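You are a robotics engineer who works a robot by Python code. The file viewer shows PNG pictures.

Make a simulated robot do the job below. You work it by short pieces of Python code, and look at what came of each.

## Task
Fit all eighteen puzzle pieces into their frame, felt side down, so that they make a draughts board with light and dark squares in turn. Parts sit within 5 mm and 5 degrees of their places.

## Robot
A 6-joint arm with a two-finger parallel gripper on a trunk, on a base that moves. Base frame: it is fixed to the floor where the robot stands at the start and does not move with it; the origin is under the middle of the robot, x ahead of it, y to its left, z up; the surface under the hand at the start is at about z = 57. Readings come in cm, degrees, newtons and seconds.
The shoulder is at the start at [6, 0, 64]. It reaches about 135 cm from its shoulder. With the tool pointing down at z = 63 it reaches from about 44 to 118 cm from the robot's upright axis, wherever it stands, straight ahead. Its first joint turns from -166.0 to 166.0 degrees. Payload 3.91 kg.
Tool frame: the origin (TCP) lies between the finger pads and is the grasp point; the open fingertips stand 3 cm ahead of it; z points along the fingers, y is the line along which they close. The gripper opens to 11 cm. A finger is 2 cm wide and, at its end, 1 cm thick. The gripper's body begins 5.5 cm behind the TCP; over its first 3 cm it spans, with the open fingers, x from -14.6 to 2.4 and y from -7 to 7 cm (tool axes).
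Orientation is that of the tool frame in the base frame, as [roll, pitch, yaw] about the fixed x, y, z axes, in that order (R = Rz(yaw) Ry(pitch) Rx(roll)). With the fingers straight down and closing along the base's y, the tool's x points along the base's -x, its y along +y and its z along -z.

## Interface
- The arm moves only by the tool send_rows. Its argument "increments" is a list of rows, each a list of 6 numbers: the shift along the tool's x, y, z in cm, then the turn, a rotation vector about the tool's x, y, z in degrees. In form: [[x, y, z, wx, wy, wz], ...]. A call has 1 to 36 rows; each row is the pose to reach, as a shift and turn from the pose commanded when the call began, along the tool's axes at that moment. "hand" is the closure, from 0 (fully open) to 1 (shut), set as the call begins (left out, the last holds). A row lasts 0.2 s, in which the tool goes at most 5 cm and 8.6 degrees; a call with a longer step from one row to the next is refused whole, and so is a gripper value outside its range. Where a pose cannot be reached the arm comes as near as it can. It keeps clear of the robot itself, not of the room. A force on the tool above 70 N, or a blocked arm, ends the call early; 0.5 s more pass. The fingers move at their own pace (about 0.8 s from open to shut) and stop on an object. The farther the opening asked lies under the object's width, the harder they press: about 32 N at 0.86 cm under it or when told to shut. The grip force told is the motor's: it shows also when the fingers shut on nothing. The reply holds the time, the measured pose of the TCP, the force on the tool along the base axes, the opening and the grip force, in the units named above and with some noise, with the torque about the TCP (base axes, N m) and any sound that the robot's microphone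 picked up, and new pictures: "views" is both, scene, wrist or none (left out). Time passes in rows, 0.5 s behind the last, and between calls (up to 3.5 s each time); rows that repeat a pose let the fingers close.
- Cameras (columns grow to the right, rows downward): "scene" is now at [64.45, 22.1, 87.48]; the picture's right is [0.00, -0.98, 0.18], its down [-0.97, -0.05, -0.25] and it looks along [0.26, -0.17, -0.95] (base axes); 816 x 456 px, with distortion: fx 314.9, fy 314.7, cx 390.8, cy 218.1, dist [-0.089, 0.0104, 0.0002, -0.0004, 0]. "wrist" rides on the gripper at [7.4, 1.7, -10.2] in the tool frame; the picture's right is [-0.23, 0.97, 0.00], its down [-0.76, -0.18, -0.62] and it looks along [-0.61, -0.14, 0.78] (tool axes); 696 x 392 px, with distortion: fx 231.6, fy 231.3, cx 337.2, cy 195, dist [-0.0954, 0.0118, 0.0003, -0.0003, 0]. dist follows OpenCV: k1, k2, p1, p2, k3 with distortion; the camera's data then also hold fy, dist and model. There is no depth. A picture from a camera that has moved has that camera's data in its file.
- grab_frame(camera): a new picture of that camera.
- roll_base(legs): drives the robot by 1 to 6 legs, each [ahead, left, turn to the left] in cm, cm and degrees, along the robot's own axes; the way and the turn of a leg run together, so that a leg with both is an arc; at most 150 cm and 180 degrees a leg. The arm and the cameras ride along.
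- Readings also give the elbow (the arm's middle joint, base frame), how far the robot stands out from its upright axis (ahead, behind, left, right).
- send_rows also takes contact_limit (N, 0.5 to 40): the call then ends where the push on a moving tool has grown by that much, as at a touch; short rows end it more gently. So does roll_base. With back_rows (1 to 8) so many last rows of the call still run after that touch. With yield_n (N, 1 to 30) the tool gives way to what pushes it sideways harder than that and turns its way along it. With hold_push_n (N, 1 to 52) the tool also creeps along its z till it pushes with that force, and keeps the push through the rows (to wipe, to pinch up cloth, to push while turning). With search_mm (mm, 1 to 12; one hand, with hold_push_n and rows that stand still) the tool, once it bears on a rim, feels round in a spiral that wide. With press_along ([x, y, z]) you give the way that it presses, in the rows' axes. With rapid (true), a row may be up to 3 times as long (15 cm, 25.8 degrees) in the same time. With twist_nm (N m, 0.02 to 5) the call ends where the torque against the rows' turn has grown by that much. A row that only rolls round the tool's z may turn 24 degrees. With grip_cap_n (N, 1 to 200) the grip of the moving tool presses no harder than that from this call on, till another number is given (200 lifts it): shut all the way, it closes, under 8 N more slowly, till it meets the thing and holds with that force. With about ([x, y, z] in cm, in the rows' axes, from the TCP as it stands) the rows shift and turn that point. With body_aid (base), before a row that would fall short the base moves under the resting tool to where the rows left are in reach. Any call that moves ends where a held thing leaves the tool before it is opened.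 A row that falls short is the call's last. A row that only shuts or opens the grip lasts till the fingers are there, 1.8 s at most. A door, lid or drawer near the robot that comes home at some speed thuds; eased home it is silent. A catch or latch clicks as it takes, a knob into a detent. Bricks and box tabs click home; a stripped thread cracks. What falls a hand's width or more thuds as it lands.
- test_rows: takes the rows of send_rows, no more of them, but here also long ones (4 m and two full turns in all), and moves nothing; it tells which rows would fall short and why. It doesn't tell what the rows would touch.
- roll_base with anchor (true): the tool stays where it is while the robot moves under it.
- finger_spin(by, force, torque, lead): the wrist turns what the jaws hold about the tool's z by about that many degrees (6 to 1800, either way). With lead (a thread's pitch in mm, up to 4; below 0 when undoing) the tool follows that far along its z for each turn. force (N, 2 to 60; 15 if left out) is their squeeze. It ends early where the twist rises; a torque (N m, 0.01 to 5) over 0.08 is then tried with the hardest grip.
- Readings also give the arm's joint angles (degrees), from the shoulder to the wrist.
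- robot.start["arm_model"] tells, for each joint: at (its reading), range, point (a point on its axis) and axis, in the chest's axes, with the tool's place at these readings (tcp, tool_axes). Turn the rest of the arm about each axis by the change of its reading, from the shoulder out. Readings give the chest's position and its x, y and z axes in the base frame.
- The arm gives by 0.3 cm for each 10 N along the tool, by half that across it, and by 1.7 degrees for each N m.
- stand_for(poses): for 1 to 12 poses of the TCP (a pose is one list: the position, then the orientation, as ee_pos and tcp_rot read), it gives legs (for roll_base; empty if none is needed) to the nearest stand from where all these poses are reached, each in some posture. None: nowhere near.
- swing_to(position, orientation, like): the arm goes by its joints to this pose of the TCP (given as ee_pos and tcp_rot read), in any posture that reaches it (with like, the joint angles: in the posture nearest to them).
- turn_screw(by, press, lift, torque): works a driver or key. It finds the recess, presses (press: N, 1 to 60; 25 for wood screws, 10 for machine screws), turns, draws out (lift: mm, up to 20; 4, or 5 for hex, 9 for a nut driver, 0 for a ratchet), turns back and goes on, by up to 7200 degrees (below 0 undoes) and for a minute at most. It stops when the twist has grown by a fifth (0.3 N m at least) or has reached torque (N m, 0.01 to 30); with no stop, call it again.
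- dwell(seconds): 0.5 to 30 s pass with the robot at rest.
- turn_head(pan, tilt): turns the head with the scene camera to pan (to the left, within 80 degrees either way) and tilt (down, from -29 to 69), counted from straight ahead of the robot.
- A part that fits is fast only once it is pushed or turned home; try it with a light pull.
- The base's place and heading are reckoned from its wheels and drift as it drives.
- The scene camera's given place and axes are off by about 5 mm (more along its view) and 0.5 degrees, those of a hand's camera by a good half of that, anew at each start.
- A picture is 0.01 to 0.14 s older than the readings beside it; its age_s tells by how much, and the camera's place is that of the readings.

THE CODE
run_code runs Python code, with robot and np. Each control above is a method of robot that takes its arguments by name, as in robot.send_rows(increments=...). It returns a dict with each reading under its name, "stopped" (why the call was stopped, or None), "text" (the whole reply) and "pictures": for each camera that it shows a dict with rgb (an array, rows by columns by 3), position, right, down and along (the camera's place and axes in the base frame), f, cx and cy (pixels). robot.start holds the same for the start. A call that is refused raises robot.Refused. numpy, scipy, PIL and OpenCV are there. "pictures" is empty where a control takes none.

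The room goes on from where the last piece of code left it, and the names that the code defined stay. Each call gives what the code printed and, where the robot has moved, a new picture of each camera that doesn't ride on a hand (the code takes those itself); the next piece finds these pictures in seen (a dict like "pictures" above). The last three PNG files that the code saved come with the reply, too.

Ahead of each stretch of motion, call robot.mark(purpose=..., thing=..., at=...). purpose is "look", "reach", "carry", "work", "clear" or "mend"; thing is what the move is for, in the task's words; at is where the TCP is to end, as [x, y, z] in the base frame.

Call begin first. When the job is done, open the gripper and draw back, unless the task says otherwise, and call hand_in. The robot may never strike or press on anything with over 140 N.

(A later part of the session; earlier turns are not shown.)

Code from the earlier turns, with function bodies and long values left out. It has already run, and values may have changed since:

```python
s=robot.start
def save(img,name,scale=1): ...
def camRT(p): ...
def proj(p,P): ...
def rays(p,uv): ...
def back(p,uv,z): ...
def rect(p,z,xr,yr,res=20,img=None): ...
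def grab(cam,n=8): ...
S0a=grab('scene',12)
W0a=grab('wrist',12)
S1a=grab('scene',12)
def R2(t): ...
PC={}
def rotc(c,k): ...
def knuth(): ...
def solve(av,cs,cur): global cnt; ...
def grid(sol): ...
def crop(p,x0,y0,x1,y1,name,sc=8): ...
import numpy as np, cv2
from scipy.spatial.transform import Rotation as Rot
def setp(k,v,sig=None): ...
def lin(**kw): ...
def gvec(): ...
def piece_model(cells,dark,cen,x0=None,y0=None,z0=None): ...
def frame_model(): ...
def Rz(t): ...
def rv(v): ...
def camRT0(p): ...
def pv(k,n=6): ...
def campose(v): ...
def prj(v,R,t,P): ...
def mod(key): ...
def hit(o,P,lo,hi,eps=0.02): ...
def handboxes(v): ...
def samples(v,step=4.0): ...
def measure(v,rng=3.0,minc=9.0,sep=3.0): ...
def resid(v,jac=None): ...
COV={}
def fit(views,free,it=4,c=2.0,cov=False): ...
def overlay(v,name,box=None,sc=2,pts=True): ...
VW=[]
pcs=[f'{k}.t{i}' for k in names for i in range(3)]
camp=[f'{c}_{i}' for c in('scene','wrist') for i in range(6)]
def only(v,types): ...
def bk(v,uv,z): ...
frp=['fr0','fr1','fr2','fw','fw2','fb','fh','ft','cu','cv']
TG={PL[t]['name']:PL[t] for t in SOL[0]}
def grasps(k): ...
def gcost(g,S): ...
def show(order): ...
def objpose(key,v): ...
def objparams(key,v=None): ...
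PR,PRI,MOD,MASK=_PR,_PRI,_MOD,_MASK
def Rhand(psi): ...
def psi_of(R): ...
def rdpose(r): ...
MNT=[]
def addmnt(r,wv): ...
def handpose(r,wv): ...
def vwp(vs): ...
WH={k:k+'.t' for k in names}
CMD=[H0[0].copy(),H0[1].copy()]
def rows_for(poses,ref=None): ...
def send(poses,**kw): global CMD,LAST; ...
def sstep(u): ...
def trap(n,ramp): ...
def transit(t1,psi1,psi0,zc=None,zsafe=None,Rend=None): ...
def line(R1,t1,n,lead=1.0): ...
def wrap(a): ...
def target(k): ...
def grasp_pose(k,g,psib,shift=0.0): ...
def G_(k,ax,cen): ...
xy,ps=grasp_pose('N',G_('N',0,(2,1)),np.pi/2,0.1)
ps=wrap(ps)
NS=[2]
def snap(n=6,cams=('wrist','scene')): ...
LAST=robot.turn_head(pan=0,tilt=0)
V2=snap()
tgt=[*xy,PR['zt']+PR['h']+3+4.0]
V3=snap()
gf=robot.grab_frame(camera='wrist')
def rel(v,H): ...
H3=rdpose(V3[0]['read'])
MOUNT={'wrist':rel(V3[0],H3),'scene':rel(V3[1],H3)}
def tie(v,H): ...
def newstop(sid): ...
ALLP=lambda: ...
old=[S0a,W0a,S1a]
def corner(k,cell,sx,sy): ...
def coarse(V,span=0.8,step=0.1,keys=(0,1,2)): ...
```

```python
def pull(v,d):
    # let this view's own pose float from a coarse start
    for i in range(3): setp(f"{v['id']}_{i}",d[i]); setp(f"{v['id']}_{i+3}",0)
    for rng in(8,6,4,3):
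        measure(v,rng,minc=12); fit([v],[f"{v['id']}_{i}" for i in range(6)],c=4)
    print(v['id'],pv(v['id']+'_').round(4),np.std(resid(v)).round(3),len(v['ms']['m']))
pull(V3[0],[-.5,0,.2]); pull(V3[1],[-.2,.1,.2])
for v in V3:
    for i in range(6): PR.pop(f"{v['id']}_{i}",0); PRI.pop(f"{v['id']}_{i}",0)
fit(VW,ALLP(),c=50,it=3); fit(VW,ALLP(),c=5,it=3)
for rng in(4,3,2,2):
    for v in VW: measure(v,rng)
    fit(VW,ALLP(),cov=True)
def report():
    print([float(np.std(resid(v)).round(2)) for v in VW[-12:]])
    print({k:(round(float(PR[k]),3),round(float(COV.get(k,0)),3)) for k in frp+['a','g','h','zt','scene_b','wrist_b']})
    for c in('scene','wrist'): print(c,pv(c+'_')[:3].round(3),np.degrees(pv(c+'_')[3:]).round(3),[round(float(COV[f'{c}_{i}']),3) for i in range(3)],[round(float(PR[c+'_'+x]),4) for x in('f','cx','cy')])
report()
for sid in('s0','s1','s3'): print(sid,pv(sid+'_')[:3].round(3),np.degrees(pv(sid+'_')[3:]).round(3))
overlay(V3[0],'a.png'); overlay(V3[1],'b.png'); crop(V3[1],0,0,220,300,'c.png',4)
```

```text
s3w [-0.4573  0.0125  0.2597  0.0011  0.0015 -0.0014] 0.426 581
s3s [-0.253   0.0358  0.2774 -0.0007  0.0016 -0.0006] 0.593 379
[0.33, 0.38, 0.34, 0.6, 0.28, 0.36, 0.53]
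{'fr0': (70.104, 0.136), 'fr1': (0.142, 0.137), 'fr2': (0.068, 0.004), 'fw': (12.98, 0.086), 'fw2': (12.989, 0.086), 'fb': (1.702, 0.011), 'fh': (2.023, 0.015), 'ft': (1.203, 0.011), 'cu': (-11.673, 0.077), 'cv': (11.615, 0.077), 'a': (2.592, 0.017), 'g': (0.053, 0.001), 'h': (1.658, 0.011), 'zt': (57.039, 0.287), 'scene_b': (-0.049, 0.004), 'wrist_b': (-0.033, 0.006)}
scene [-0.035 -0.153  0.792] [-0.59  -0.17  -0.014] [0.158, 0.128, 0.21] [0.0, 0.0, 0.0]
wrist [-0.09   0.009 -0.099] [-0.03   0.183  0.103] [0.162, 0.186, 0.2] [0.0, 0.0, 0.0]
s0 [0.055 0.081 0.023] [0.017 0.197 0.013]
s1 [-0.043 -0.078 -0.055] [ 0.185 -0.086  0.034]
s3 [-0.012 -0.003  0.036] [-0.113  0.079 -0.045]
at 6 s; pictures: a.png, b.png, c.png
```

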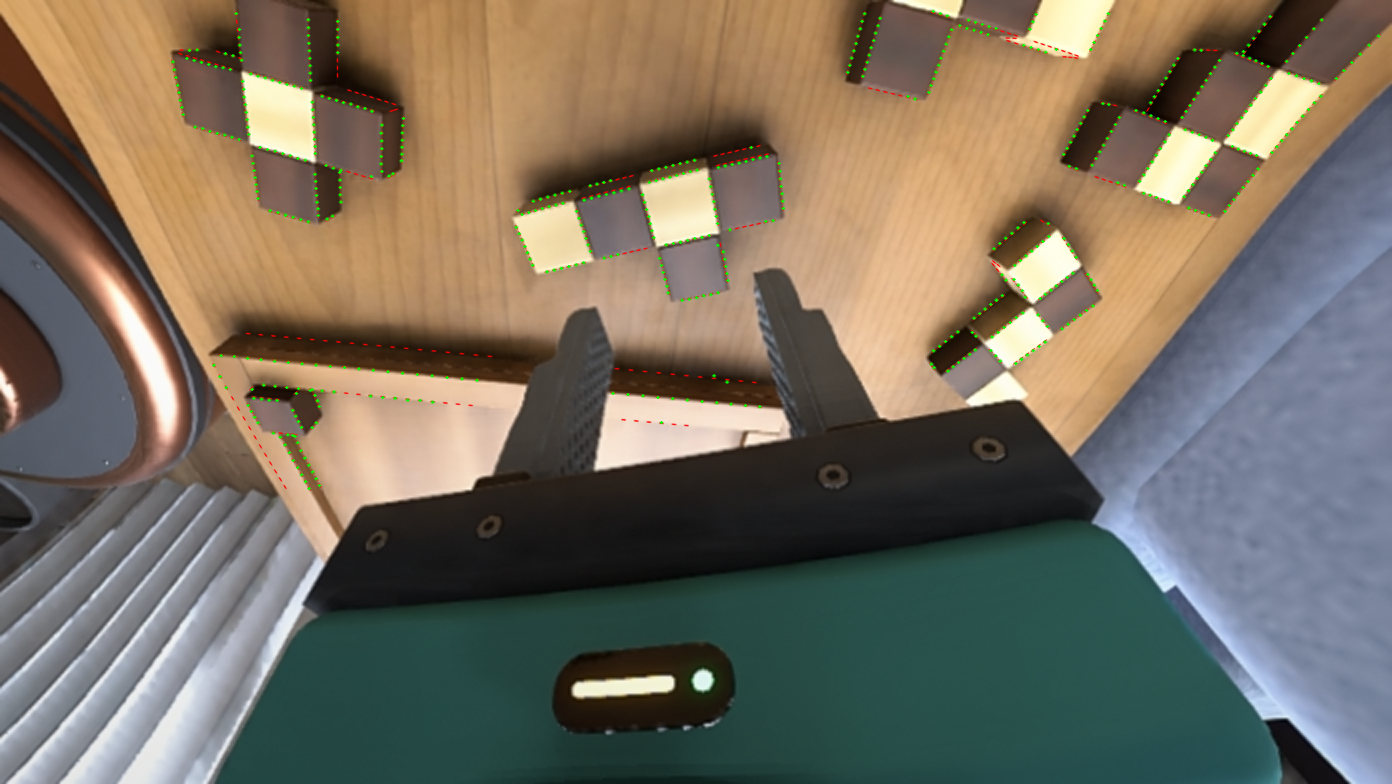

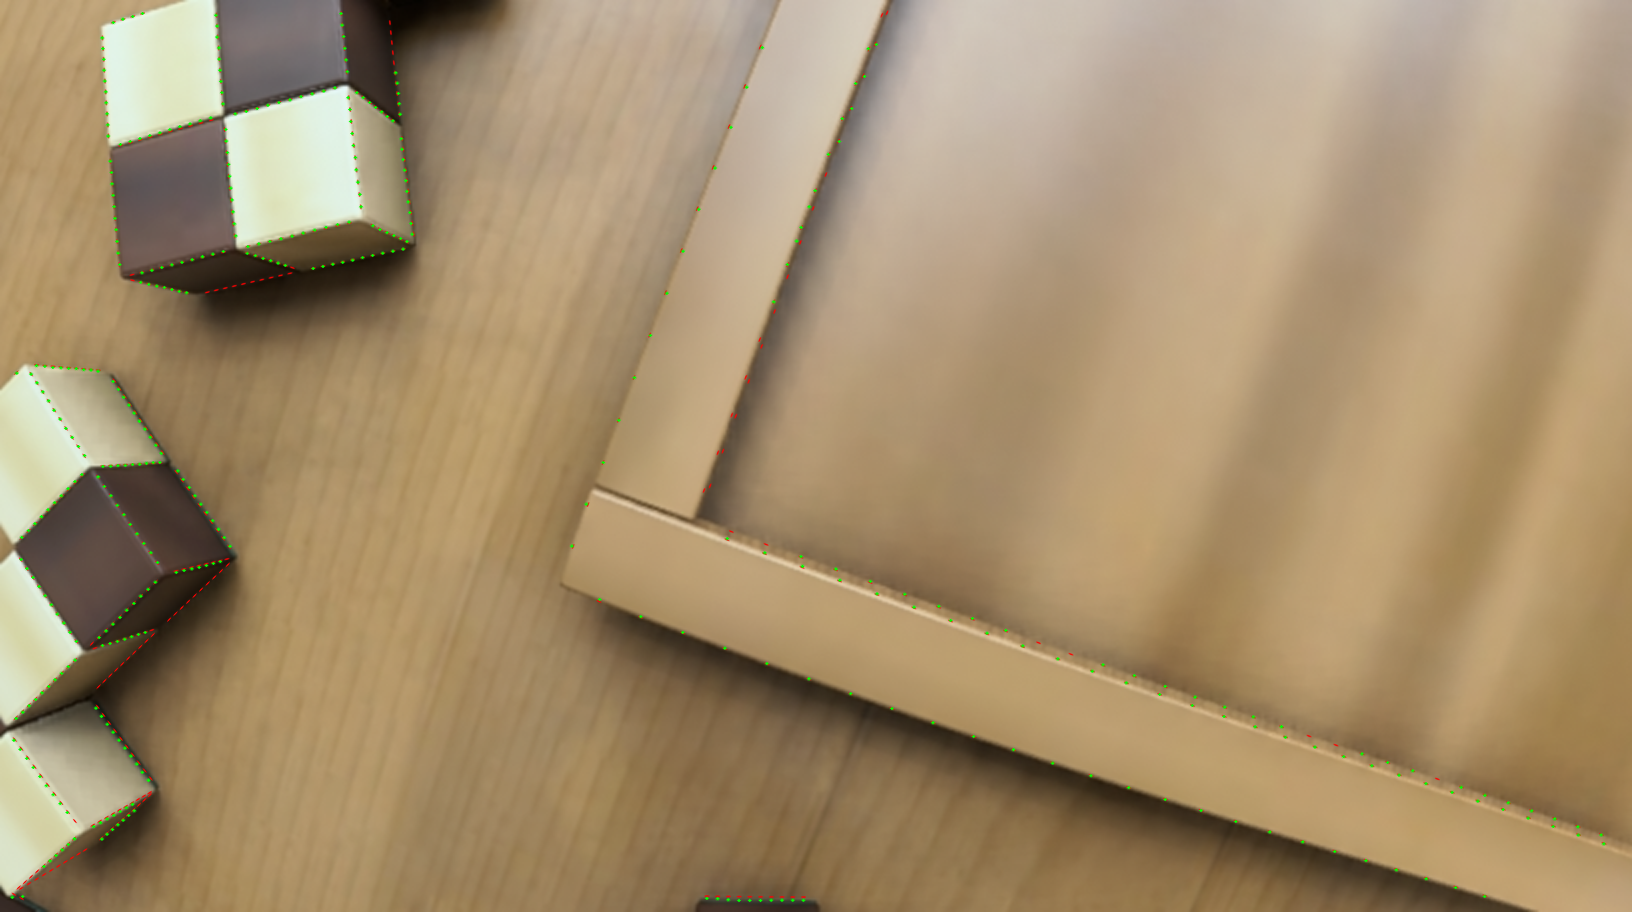

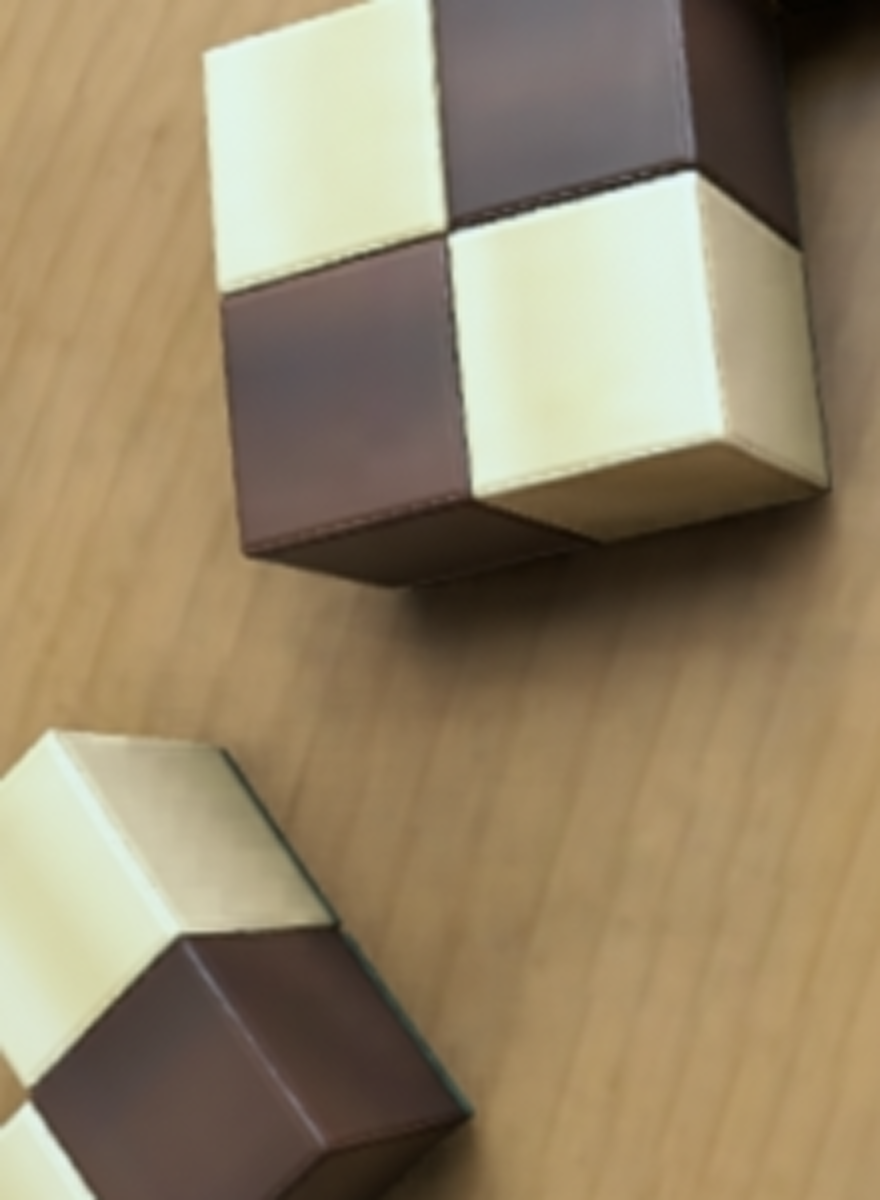

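```python
def viewpri(v,st=.03,sr=.08):
    for i in range(3): setp(f"{v['id']}_{i}",0,st); setp(f"{v['id']}_{i+3}",0,np.radians(sr))
for v in (V2[1],V3[1]): viewpri(v)
for i in range(6): PR[f's1_{i}']=PR[f's0_{i}']
measure(V2[0],3); fit([V2[0]],[f's1_{i}' for i in range(6)]); measure(V2[0],2)
for v in (V2[1],S1a): fit([v],[f"{v['id']}_{i}" for i in range(6)],c=20)
fit(VW,ALLP(),c=4)
for rng in(3,2,2):
    for v in VW: measure(v,rng)
    fit(VW,ALLP(),cov=True)
report()
for sid in('s0','s1','s3','v0','v2','s2s','s3s'): print(sid,pv(sid+'_')[:3].round(3),np.degrees(pv(sid+'_')[3:]).round(3))
def fingerplot(v,name,box,sc=6):
    x0,y0,x1,y1=box; im=cv2.resize(v['rgb'][y0:y1,x0:x1],None,fx=sc,fy=sc,interpolation=cv2.INTER_CUBIC)
    im=(255*(im/255.)**.7).astype(np.uint8)
    R,t=campose(v); Rh,th=v['hand']
    for sy in(-1,1):
        y=sy*v['width']/2
        pts=np.array([[1,y,0],[1,y,3],[-1,y,3],[-1,y,0]]); uv=prj(v,R,t,pts@Rh.T+th)
        cv2.polylines(im,[np.round(((uv-[x0,y0]+.5)*sc-.5)*16).astype(np.int32)],False,(255,0,0),1,cv2.LINE_AA,4)
        pts=np.array([[1,y,3],[1,y+sy,3]]); uv=prj(v,R,t,pts@Rh.T+th)
        cv2.polylines(im,[np.round(((uv-[x0,y0]+.5)*sc-.5)*16).astype(np.int32)],False,(255,255,0),1,cv2.LINE_AA,4)
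    save(im,name)
fingerplot(V3[0],'a.png',(230,110,460,250),7); fingerplot(V2[0],'b.png',(180,110,520,260),5)
```

```text
[0.33, 0.34, 0.34, 0.32, 0.27, 0.35, 0.41]
{'fr0': (70.16, 0.137), 'fr1': (0.089, 0.137), 'fr2': (0.07, 0.004), 'fw': (12.97, 0.086), 'fw2': (12.981, 0.086), 'fb': (1.7, 0.011), 'fh': (1.971, 0.015), 'ft': (1.15, 0.011), 'cu': (-11.673, 0.077), 'cv': (11.613, 0.077), 'a': (2.586, 0.017), 'g': (0.053, 0.001), 'h': (1.656, 0.011), 'zt': (57.094, 0.287), 'scene_b': (-0.051, 0.004), 'wrist_b': (-0.037, 0.006)}
scene [ 0.046 -0.12   0.806] [-0.418 -0.229 -0.131] [0.159, 0.13, 0.211] [0.0, 0.0, 0.0]
wrist [-0.089  0.136 -0.036] [0.142 0.157 0.017] [0.163, 0.187, 0.201] [0.0, 0.0, 0.0]
s0 [ 0.016  0.014 -0.007] [0.039 0.05  0.034]
s1 [ 0.012 -0.002 -0.01 ] [ 0.11  -0.007  0.044]
s3 [-0.028 -0.012  0.02 ] [ 0.008  0.062 -0.068]
v0 [ 0.124 -0.114  0.008] [ 0.015  0.008 -0.093]
v2 [ 0.116 -0.126 -0.039] [-0.091  0.133 -0.057]
s2s [-0.043 -0.098 -0.033] [ 0.037  0.035 -0.03 ]
s3s [0.11  0.007 0.033] [-0.049 -0.009  0.052]
at 6 s; pictures: a.png, b.png
```

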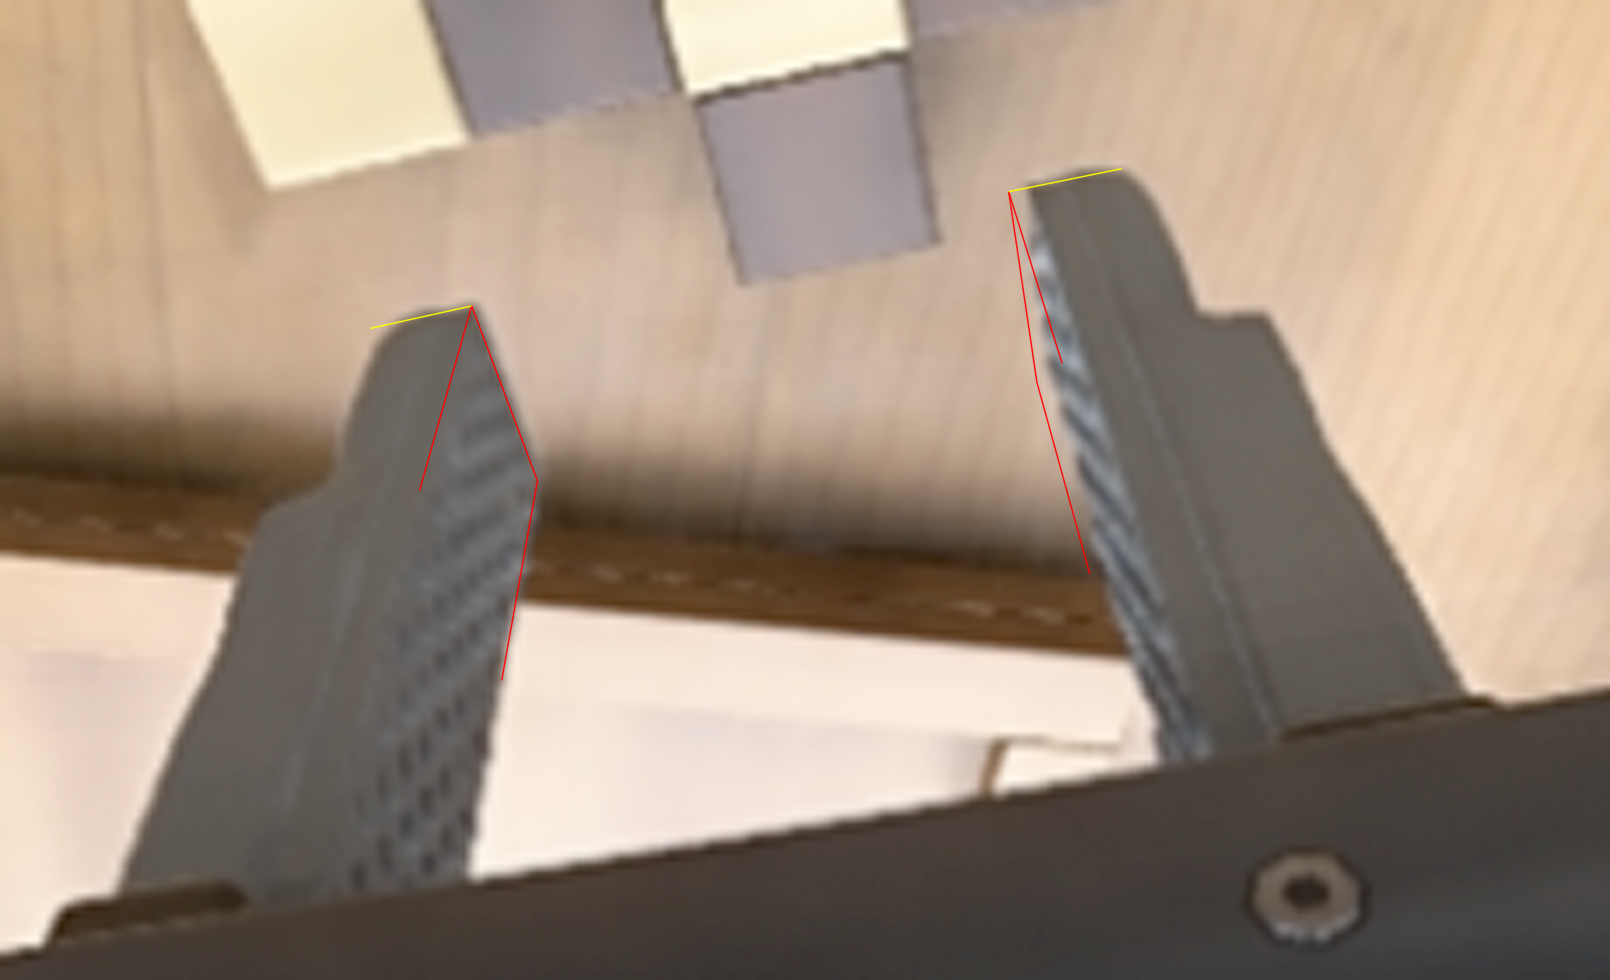

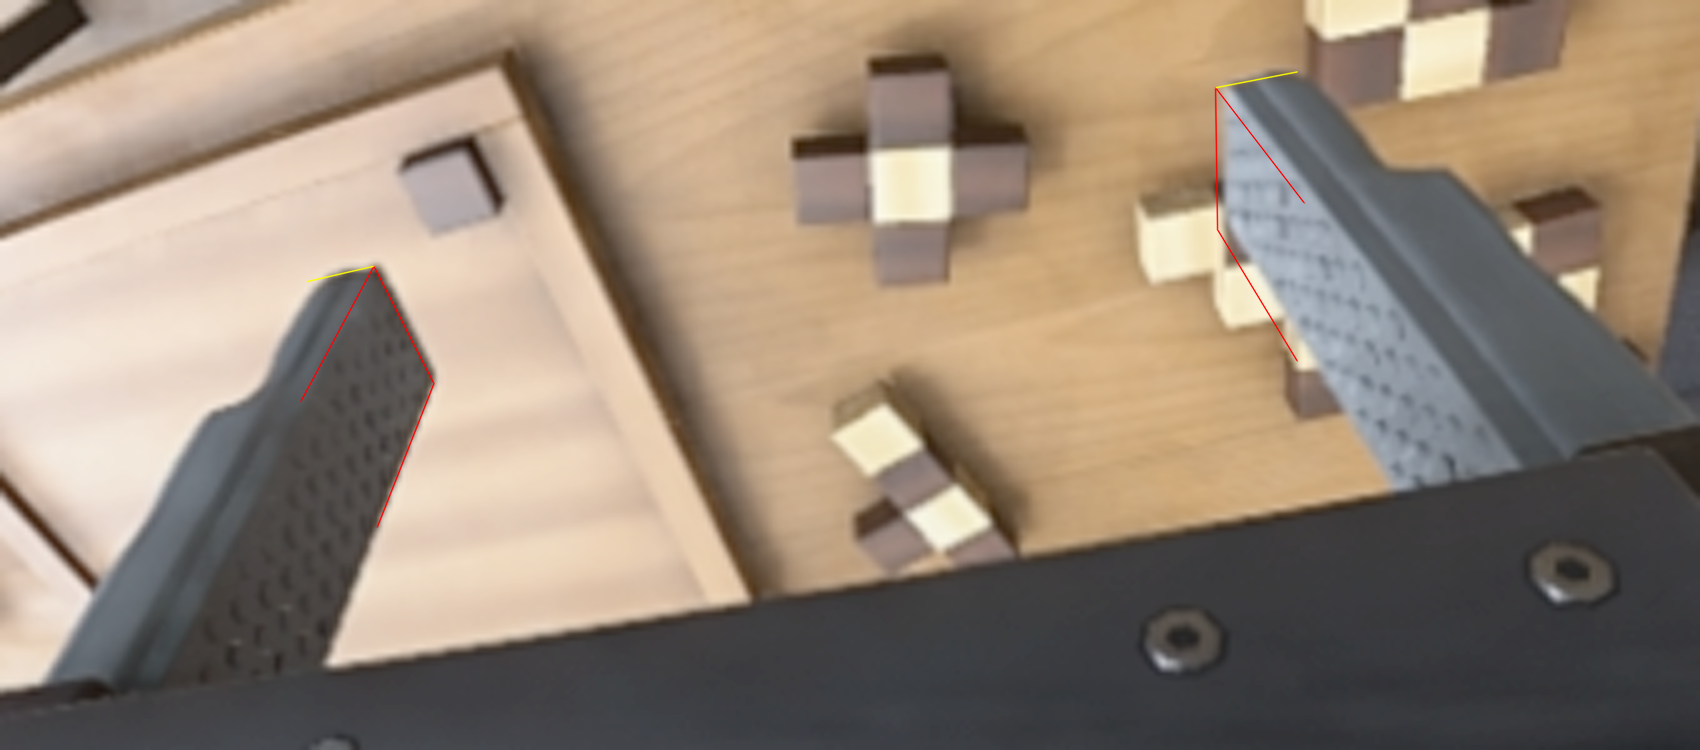

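```python
for v in (V2[1],V3[1]):
    for i in range(3): PRI[f"{v['id']}_{i}"]=(0,.1); PRI[f"{v['id']}_{i+3}"]=(0,np.radians(.15))
fit(VW,ALLP(),cov=True); report()
FY=0.08   # middle of the fingers in the wrist camera's model, along the tool's y
def pick_pose(k,g,psib,v,shift=0.0,tip=0.4):
    Ro,to=objpose(WH[k],v)
    off=(np.array(g['cen'],float)-TG[k]['cells'].mean(0))*PR['a']; off[1-g['ax']]+=shift
    Rb=Ro@Rz(-TG[k]['q']*np.pi/2); R=Rb@Rhand(psib)
    return R,to+Rb@np.r_[off,tip+3]-FY*R[:,1]
def cmd_for(R,t,v,gain=1.0):
    """command that should bring the reading to R,t, given the error seen at stop v"""
    Rm,tm=v['hand']; Rc,tc=v['cmd']
    e=Rot.from_matrix(Rm@Rc.T).as_rotvec()
    return rv(-gain*e)@R,t-gain*(tm-tc)
gN=G_('N',0,(2,1))
R,t=pick_pose('N',gN,np.pi/2,V3[0],0.1,0.45); print(t,np.degrees(psi_of(R)),R[:,2])
Rc,tc=cmd_for(R,t,V3[0])
send(line(Rc,tc,7,0.6),contact_limit=8); PSI=psi_of(R)
V4=snap()
def local(V,extra=(),rngs=(5,3,2)):
    fr_=vwp(V)+list(extra)
    for rng in rngs:
        for v in V: measure(v,rng)
        fit(V,fr_,cov=True)
    sid=V[0]['sid']; print(sid,pv(sid+'_')[:3].round(3),np.degrees(pv(sid+'_')[3:]).round(3),[(len(v['ms']['m']),float(np.std(resid(v)).round(2))) for v in V],[pv(v['id']+'_')[:3].round(2) for v in V if v['id']+'_0' in PR])
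def snap(n=6,cams=('wrist','scene')):
    sid=f's{NS[0]}'; NS[0]+=1; newstop(sid); out=[]; H=rdpose(LAST)
    for cam in cams:
        v=grab(cam,n)
        v.update(id=sid+cam[0],sid=sid,width=LAST['grip_width'],objs=['fr']+list(WH.values()),read=dict((k,x) for k,x in LAST.items() if k!='pictures'),cmd=(CMD[0].copy(),CMD[1].copy()))
        tie(v,H)
        if cam=='scene': viewpri(v,.1,.15)
        VW.append(v); out.append(v)
    return out
for v in V4: tie(v,rdpose(v['read']))
viewpri(V4[1],.1,.15)
for i in range(6): PR[f"{V4[0]['sid']}_{i}"]=PR[f's3_{i}']; PR[f"{V4[1]['id']}_{i}"]=PR[f's3s_{i}']
local(V4)
print('want',t,'have',LAST['ee_pos'], pick_pose('N',gN,np.pi/2,V4[0],0.1,0.45)[1])
overlay(V4[0],'a.png'); overlay(V4[1],'b.png')
```

```text
[0.33, 0.34, 0.34, 0.32, 0.27, 0.35, 0.41]
{'fr0': (70.173, 0.137), 'fr1': (0.061, 0.138), 'fr2': (0.07, 0.004), 'fw': (12.99, 0.086), 'fw2': (13.002, 0.086), 'fb': (1.704, 0.011), 'fh': (1.973, 0.015), 'ft': (1.151, 0.011), 'cu': (-11.692, 0.077), 'cv': (11.632, 0.077), 'a': (2.59, 0.017), 'g': (0.053, 0.001), 'h': (1.658, 0.011), 'zt': (57.071, 0.291), 'scene_b': (-0.051, 0.004), 'wrist_b': (-0.037, 0.006)}
scene [ 0.052 -0.144  0.791] [-0.417 -0.204 -0.108] [0.167, 0.142, 0.219] [0.0, 0.0, 0.0]
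wrist [-0.064  0.143 -0.061] [0.158 0.14  0.024] [0.164, 0.19, 0.205] [0.0, 0.0, 0.0]
[77.54575949 21.88120468 60.51838739] -65.75314371872265 [ 7.99379409e-04  5.56805398e-06 -9.99999680e-01]
t 8.8 pos [77.52, 22.01, 60.48] err [-0.24  0.21  0.02] [ 0.26 -0.05  0.17] F [0.5, 0.7, -0.4] w 4.97 0.1 q6 82.6
["joints allow a turn about the tool's z of: [90.0, -250.0]"]
s4 [-0.125 -0.092  0.217] [ 0.066  0.168 -0.058] [(534, 0.42), (50, 0.78)] [array([ 0.22, -0.02,  0.03])]
want [77.54575949 21.88120468 60.51838739] have [77.52, 22.01, 60.48] [77.63992191 21.95738176 60.30424759]
at 9 s; pictures: scene, a.png, b.png
```

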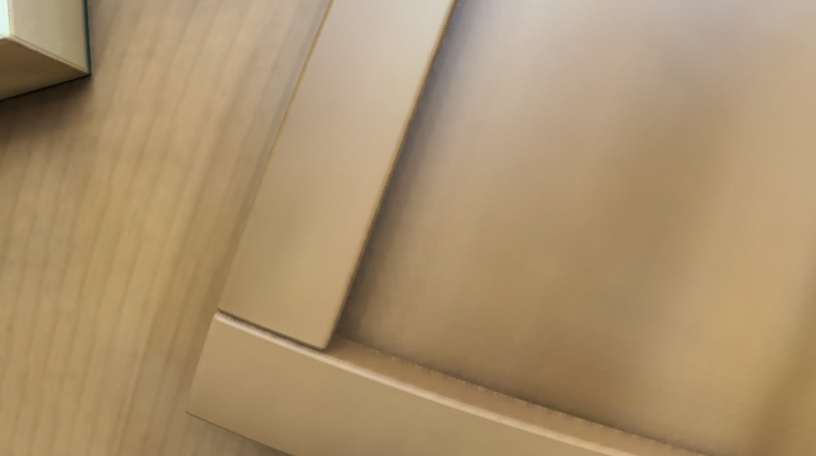

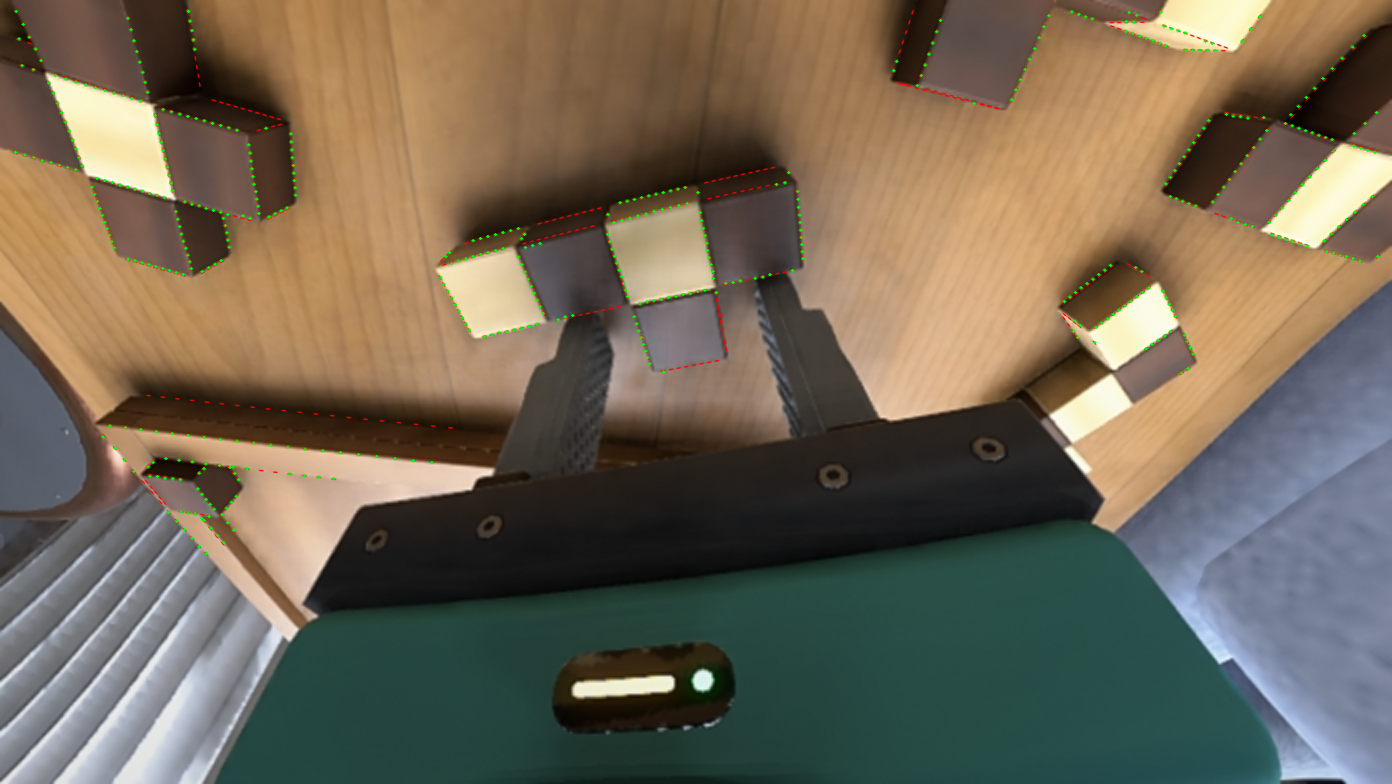

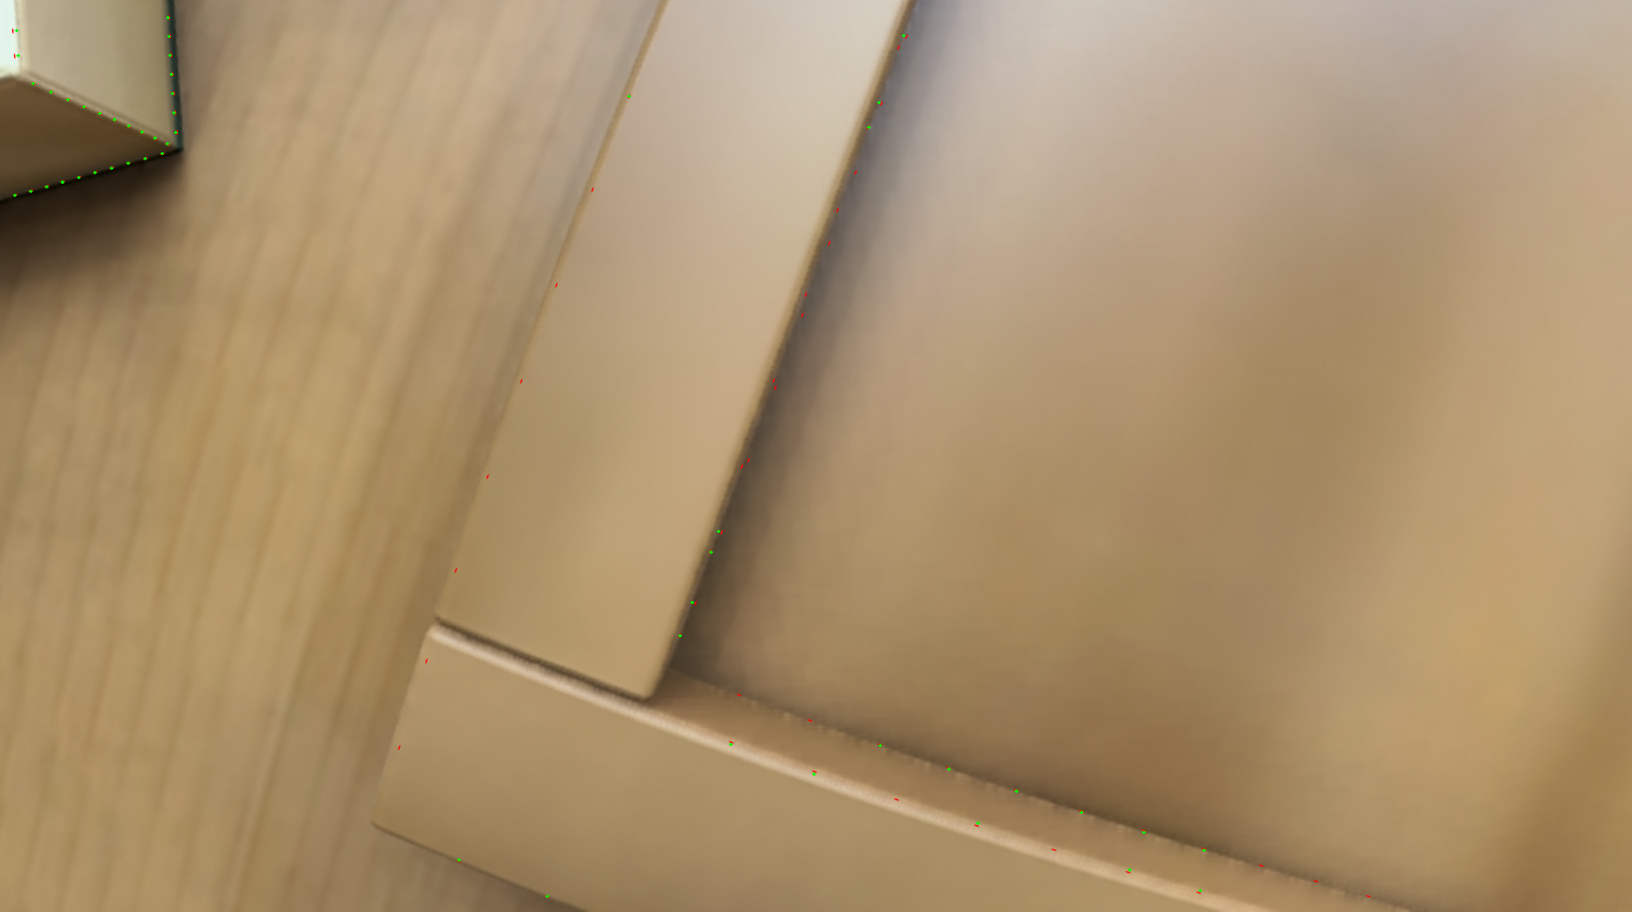

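```python
def truecam(v):
    R,t=campose(v); e=pv(v['sid']+'_'); Re=rv(e[3:]); th=v['hand'][1]
    return R@Re.T,Re@(t-th)+th+e[:3]
def cmp(vs):
    for v in vs:
        R,t=truecam(v); Rr,tr=v['rep']
        print(v['id'],'vis-rep base',(t-tr).round(3),'cam',(Rr@(t-tr)).round(3),'rot cam',np.degrees(Rot.from_matrix(Rr@R.T).as_rotvec()).round(3),'| stop',pv(v['sid']+'_')[:3].round(3),np.degrees(pv(v['sid']+'_')[3:]).round(3))
for rng in(2,2):
    for v in VW: measure(v,rng)
    fit(VW,ALLP(),cov=True)
report()
cmp([v for v in VW if v['cam']=='wrist']); cmp([v for v in VW if v['cam']=='scene' and 'rep' in v])
for V in (V2,V3,V4):
    Rw,tw=V[0]['rep']; Rs,ts=V[1]['rep']; Rh,th=rdpose(V[0]['read'])
    print((Rw@(ts-tw)).round(3),np.degrees(Rot.from_matrix(Rs@Rw.T).as_rotvec()).round(3),(Rh.T@(tw-th)).round(3),(Rh.T@(ts-th)).round(3),np.degrees(Rot.from_matrix(Rw@Rh@MNT[0][0].T).as_rotvec()).round(3))
    print(V[0]['read']['joint angles'],V[0]['read']['chest position'],V[0]['read']['chest axes'][2])
```

```text
[0.33, 0.32, 0.34, 0.33, 0.28, 0.34, 0.42, 0.39, 0.78]
{'fr0': (70.261, 0.113), 'fr1': (0.011, 0.112), 'fr2': (0.07, 0.004), 'fw': (13.056, 0.067), 'fw2': (13.069, 0.067), 'fb': (1.711, 0.009), 'fh': (2.0, 0.012), 'ft': (1.178, 0.009), 'cu': (-11.743, 0.06), 'cv': (11.691, 0.06), 'a': (2.603, 0.013), 'g': (0.054, 0.001), 'h': (1.676, 0.009), 'zt': (56.89, 0.252), 'scene_b': (-0.049, 0.004), 'wrist_b': (-0.039, 0.005)}
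scene [-0.064 -0.238  0.804] [-0.542 -0.109 -0.107] [0.144, 0.127, 0.216] [0.0, 0.0, 0.0]
wrist [ 0.011  0.115 -0.112] [0.159 0.091 0.021] [0.147, 0.177, 0.194] [0.0, 0.0, 0.0]
v1 vis-rep base [ 0.211 -0.087  0.212] cam [-0.037  0.308 -0.026] rot cam [0.18  0.163 0.039] | stop [ 0.003  0.018 -0.   ] [0.067 0.037 0.057]
s2w vis-rep base [ 0.22  -0.094  0.217] cam [-0.042  0.319 -0.024] rot cam [0.187 0.164 0.038] | stop [ 0.011  0.014 -0.003] [0.123 0.002 0.059]
s3w vis-rep base [0.039 0.054 0.053] cam [ 0.048 -0.003 -0.07 ] rot cam [0.165 0.172 0.041] | stop [ 0.041  0.025 -0.088] [-0.03   0.01  -0.048]
s4w vis-rep base [-0.075  0.1    0.19 ] cam [-0.055  0.03  -0.219] rot cam [0.201 0.128 0.004] | stop [-0.055 -0.057  0.098] [ 0.033  0.131 -0.044]
s2s vis-rep base [ 0.365 -0.086 -0.831] cam [ 0.086 -0.366  0.83 ] rot cam [-0.474 -0.254 -0.065] | stop [ 0.011  0.014 -0.003] [0.123 0.002 0.059]
s3s vis-rep base [ 0.268 -0.133 -0.864] cam [-0.187 -0.233  0.864] rot cam [-0.385 -0.116 -0.102] | stop [ 0.041  0.025 -0.088] [-0.03   0.01  -0.048]
s4s vis-rep base [ 0.327 -0.21  -0.764] cam [-0.21  -0.328  0.764] rot cam [-0.928  0.093 -0.127] | stop [-0.055 -0.057  0.098] [ 0.033  0.131 -0.044]
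[ 2.472 10.292 16.576] [  -6.44    55.312 -158.128] [  7.588   1.785 -10.143] [-10.874   0.047  -3.589] [ 0.027 -0.05  -0.039]
[-27.6, -4.9, 0.0, 121.2, 0.0, 63.7, 27.6] [6.17, 0.01, 63.89] [0.0023, 0.0007, 1.0]
[ 2.57  10.229 16.597] [  -6.511   55.344 -158.079] [  7.353   1.706 -10.214] [-11.093   0.02   -3.609] [ 0.064  0.131 -0.035]
[-17.3, 23.0, 0.0, 104.3, 0.1, 52.3, 83.0] [6.35, 0.03, 64.01] [0.0044, 0.0011, 1.0]
[ 2.485 10.166 16.511] [  -6.472   55.266 -158.097] [  7.209   1.685 -10.275] [-11.109  -0.064  -3.68 ] [ 0.013  0.169 -0.003]
[-17.0, 26.7, 0.0, 105.6, 0.1, 47.4, 82.6] [6.38, 0.03, 64.01] [0.0048, 0.0012, 1.0]
at 9 s; pictures: none, as the robot has not moved
```

```python
for i in range(4):
    p=robot.grab_frame(camera='wrist')['pictures']['wrist']; print(p['age_s'],p['position'],p['along'])
print(V4[0]['rep'][1],V4[0]['age_s'])
V4b=snap()
for i in range(6): PR[f"{V4b[0]['sid']}_{i}"]=PR[f's4_{i}']; PR[f"{V4b[1]['id']}_{i}"]=PR[f's4s_{i}']
local(V4b); cmp([V4[0],V4b[0]])
print(np.abs(V4b[0]['img']-V4[0]['img']).mean(),np.abs(V4b[0]['img']-V4[0]['img']).max())
```

```text
0.113 [76.08 29.25 70.77] [ 0.1199 -0.6092 -0.7839]
0.113 [76.08 29.25 70.77] [ 0.1199 -0.6092 -0.7839]
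0.113 [76.08 29.25 70.77] [ 0.1199 -0.6092 -0.7839]
0.113 [76.08 29.25 70.77] [ 0.1199 -0.6092 -0.7839]
[76.08 29.25 70.77] 0.113
s5 [-0.055 -0.057  0.098] [ 0.031  0.129 -0.044] [(527, 0.39), (61, 0.85)] [array([0.09, 0.04, 0.02])]
s4w vis-rep base [-0.075  0.1    0.19 ] cam [-0.055  0.03  -0.219] rot cam [0.201 0.128 0.004] | stop [-0.055 -0.057  0.098] [ 0.033  0.131 -0.044]
s5w vis-rep base [-0.076  0.1    0.19 ] cam [-0.056  0.029 -0.219] rot cam [0.198 0.13  0.005] | stop [-0.055 -0.057  0.098] [ 0.031  0.129 -0.044]
5.866289 15.5
at 9 s; pictures: none, as the robot has not moved
```

```python
VW.remove(V4b[0]) if False else None
VW[:]=[v for v in VW if v['sid']!=V4b[0]['sid']]
send([tuple(CMD)],hand=1-1.85/11)
V6=snap()
for i in range(6): PR[f"{V6[0]['sid']}_{i}"]=PR[f's4_{i}']; PR[f"{V6[1]['id']}_{i}"]=PR[f's4s_{i}']
def to_hand(k,v,key=None):
    """start an in-hand pose from the present pose of piece k at view v"""
    Ro,to=objpose(WH[k],v); Rh,th=v['hand']; F=Rh@np.diag([-1.,1,-1]); p=F.T@(to-th); Rl=F.T@Ro
    ang=np.arctan2(Rl[1,0],Rl[0,0]); e=Rot.from_matrix(Rl@Rz(-ang)).as_rotvec()
    key=key or k+'.h'
    for i,x in enumerate([p[0],p[1],ang,p[2],e[0],e[1]]): setp(key+str(i),x)
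    WH[k]=key; return key
def rekey(V):
    for v in V: v['objs']=['fr']+list(WH.values())
def hp(key): e=pv(key); return np.r_[e[[0,1,3]],np.degrees(e[[2,4,5]])].round(3)
key=to_hand('N',V6[0],'N.h0_'); rekey(V6); print(hp(key))
local(V6,[key+str(i) for i in range(6)]); print(hp(key),[round(float(COV[key+str(i)]),4) for i in range(6)])
cmp([V6[0]])
overlay(V6[0],'a.png',(180,50,480,250),5)
```

```text
t 9.3 pos [77.66, 21.87, 60.48] err [-0.1   0.07  0.02] [0.22 0.04 0.17] F [0.0, 0.5, 0.1] w 2.42 18.1 q6 82.6
['mean force: [0.34, 0.16, -0.06]', "joints allow a turn about the tool's z of: [90.0, -250.0]"]
[-2.259 -0.868 -3.696 89.903  0.106 -0.184]
s6 [-0.101  0.062  0.06 ] [ 0.03   0.083 -0.043] [(550, 0.47), (44, 0.66)] [array([ 0.12, -0.04,  0.02])]
[-2.145 -0.844 -3.64  90.284  0.413  0.963] [0.0062, 0.0034, 0.001, 0.0078, 0.0019, 0.0042]
s6w vis-rep base [0.066 0.047 0.108] cam [ 0.074  0.041 -0.105] rot cam [0.226 0.129 0.004] | stop [-0.101  0.062  0.06 ] [ 0.03   0.083 -0.043]
at 9 s; pictures: scene, a.png
```

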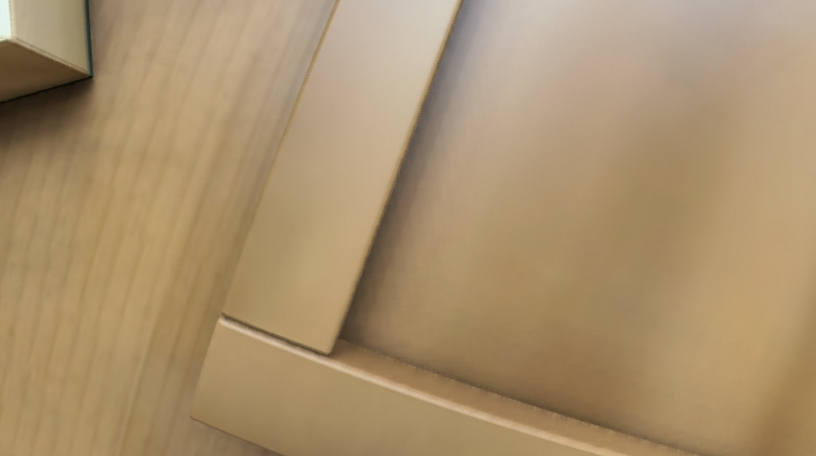

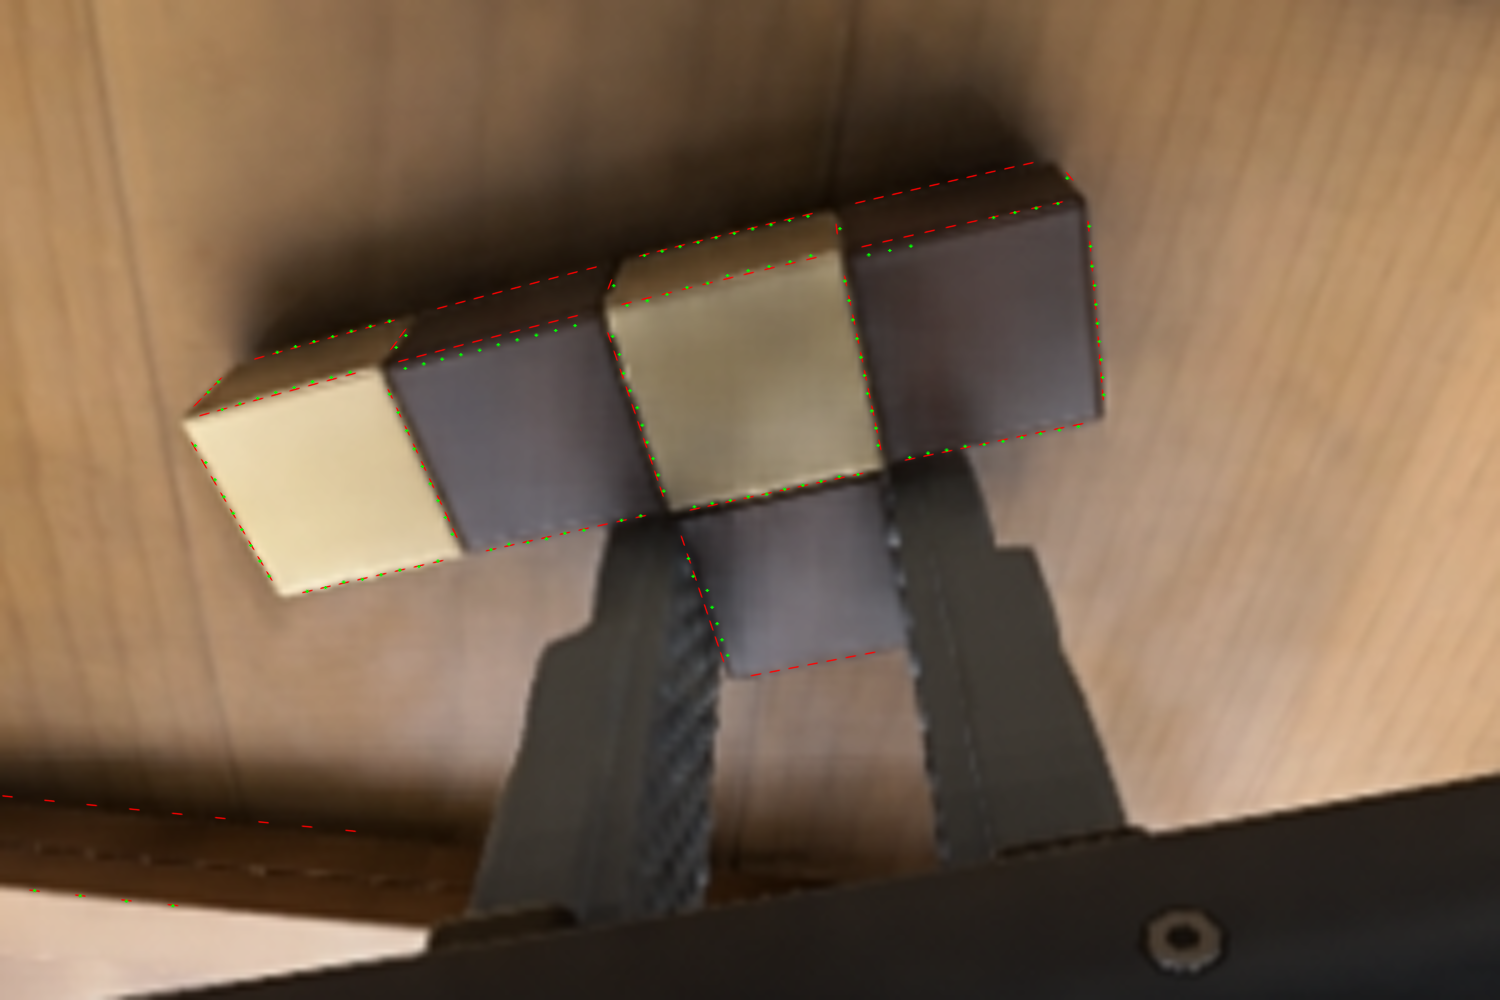

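```python
crop(V4[1],0,0,110,110,'a.png',10); crop(V3[1],45,0,215,150,'b.png',8); crop(V6[0],210,70,410,200,'c.png',8)
try:
    import matplotlib; print('mpl')
except Exception as e: print(e)
```

```text
No module named 'matplotlib'
at 9 s; pictures: a.png, b.png, c.png
```

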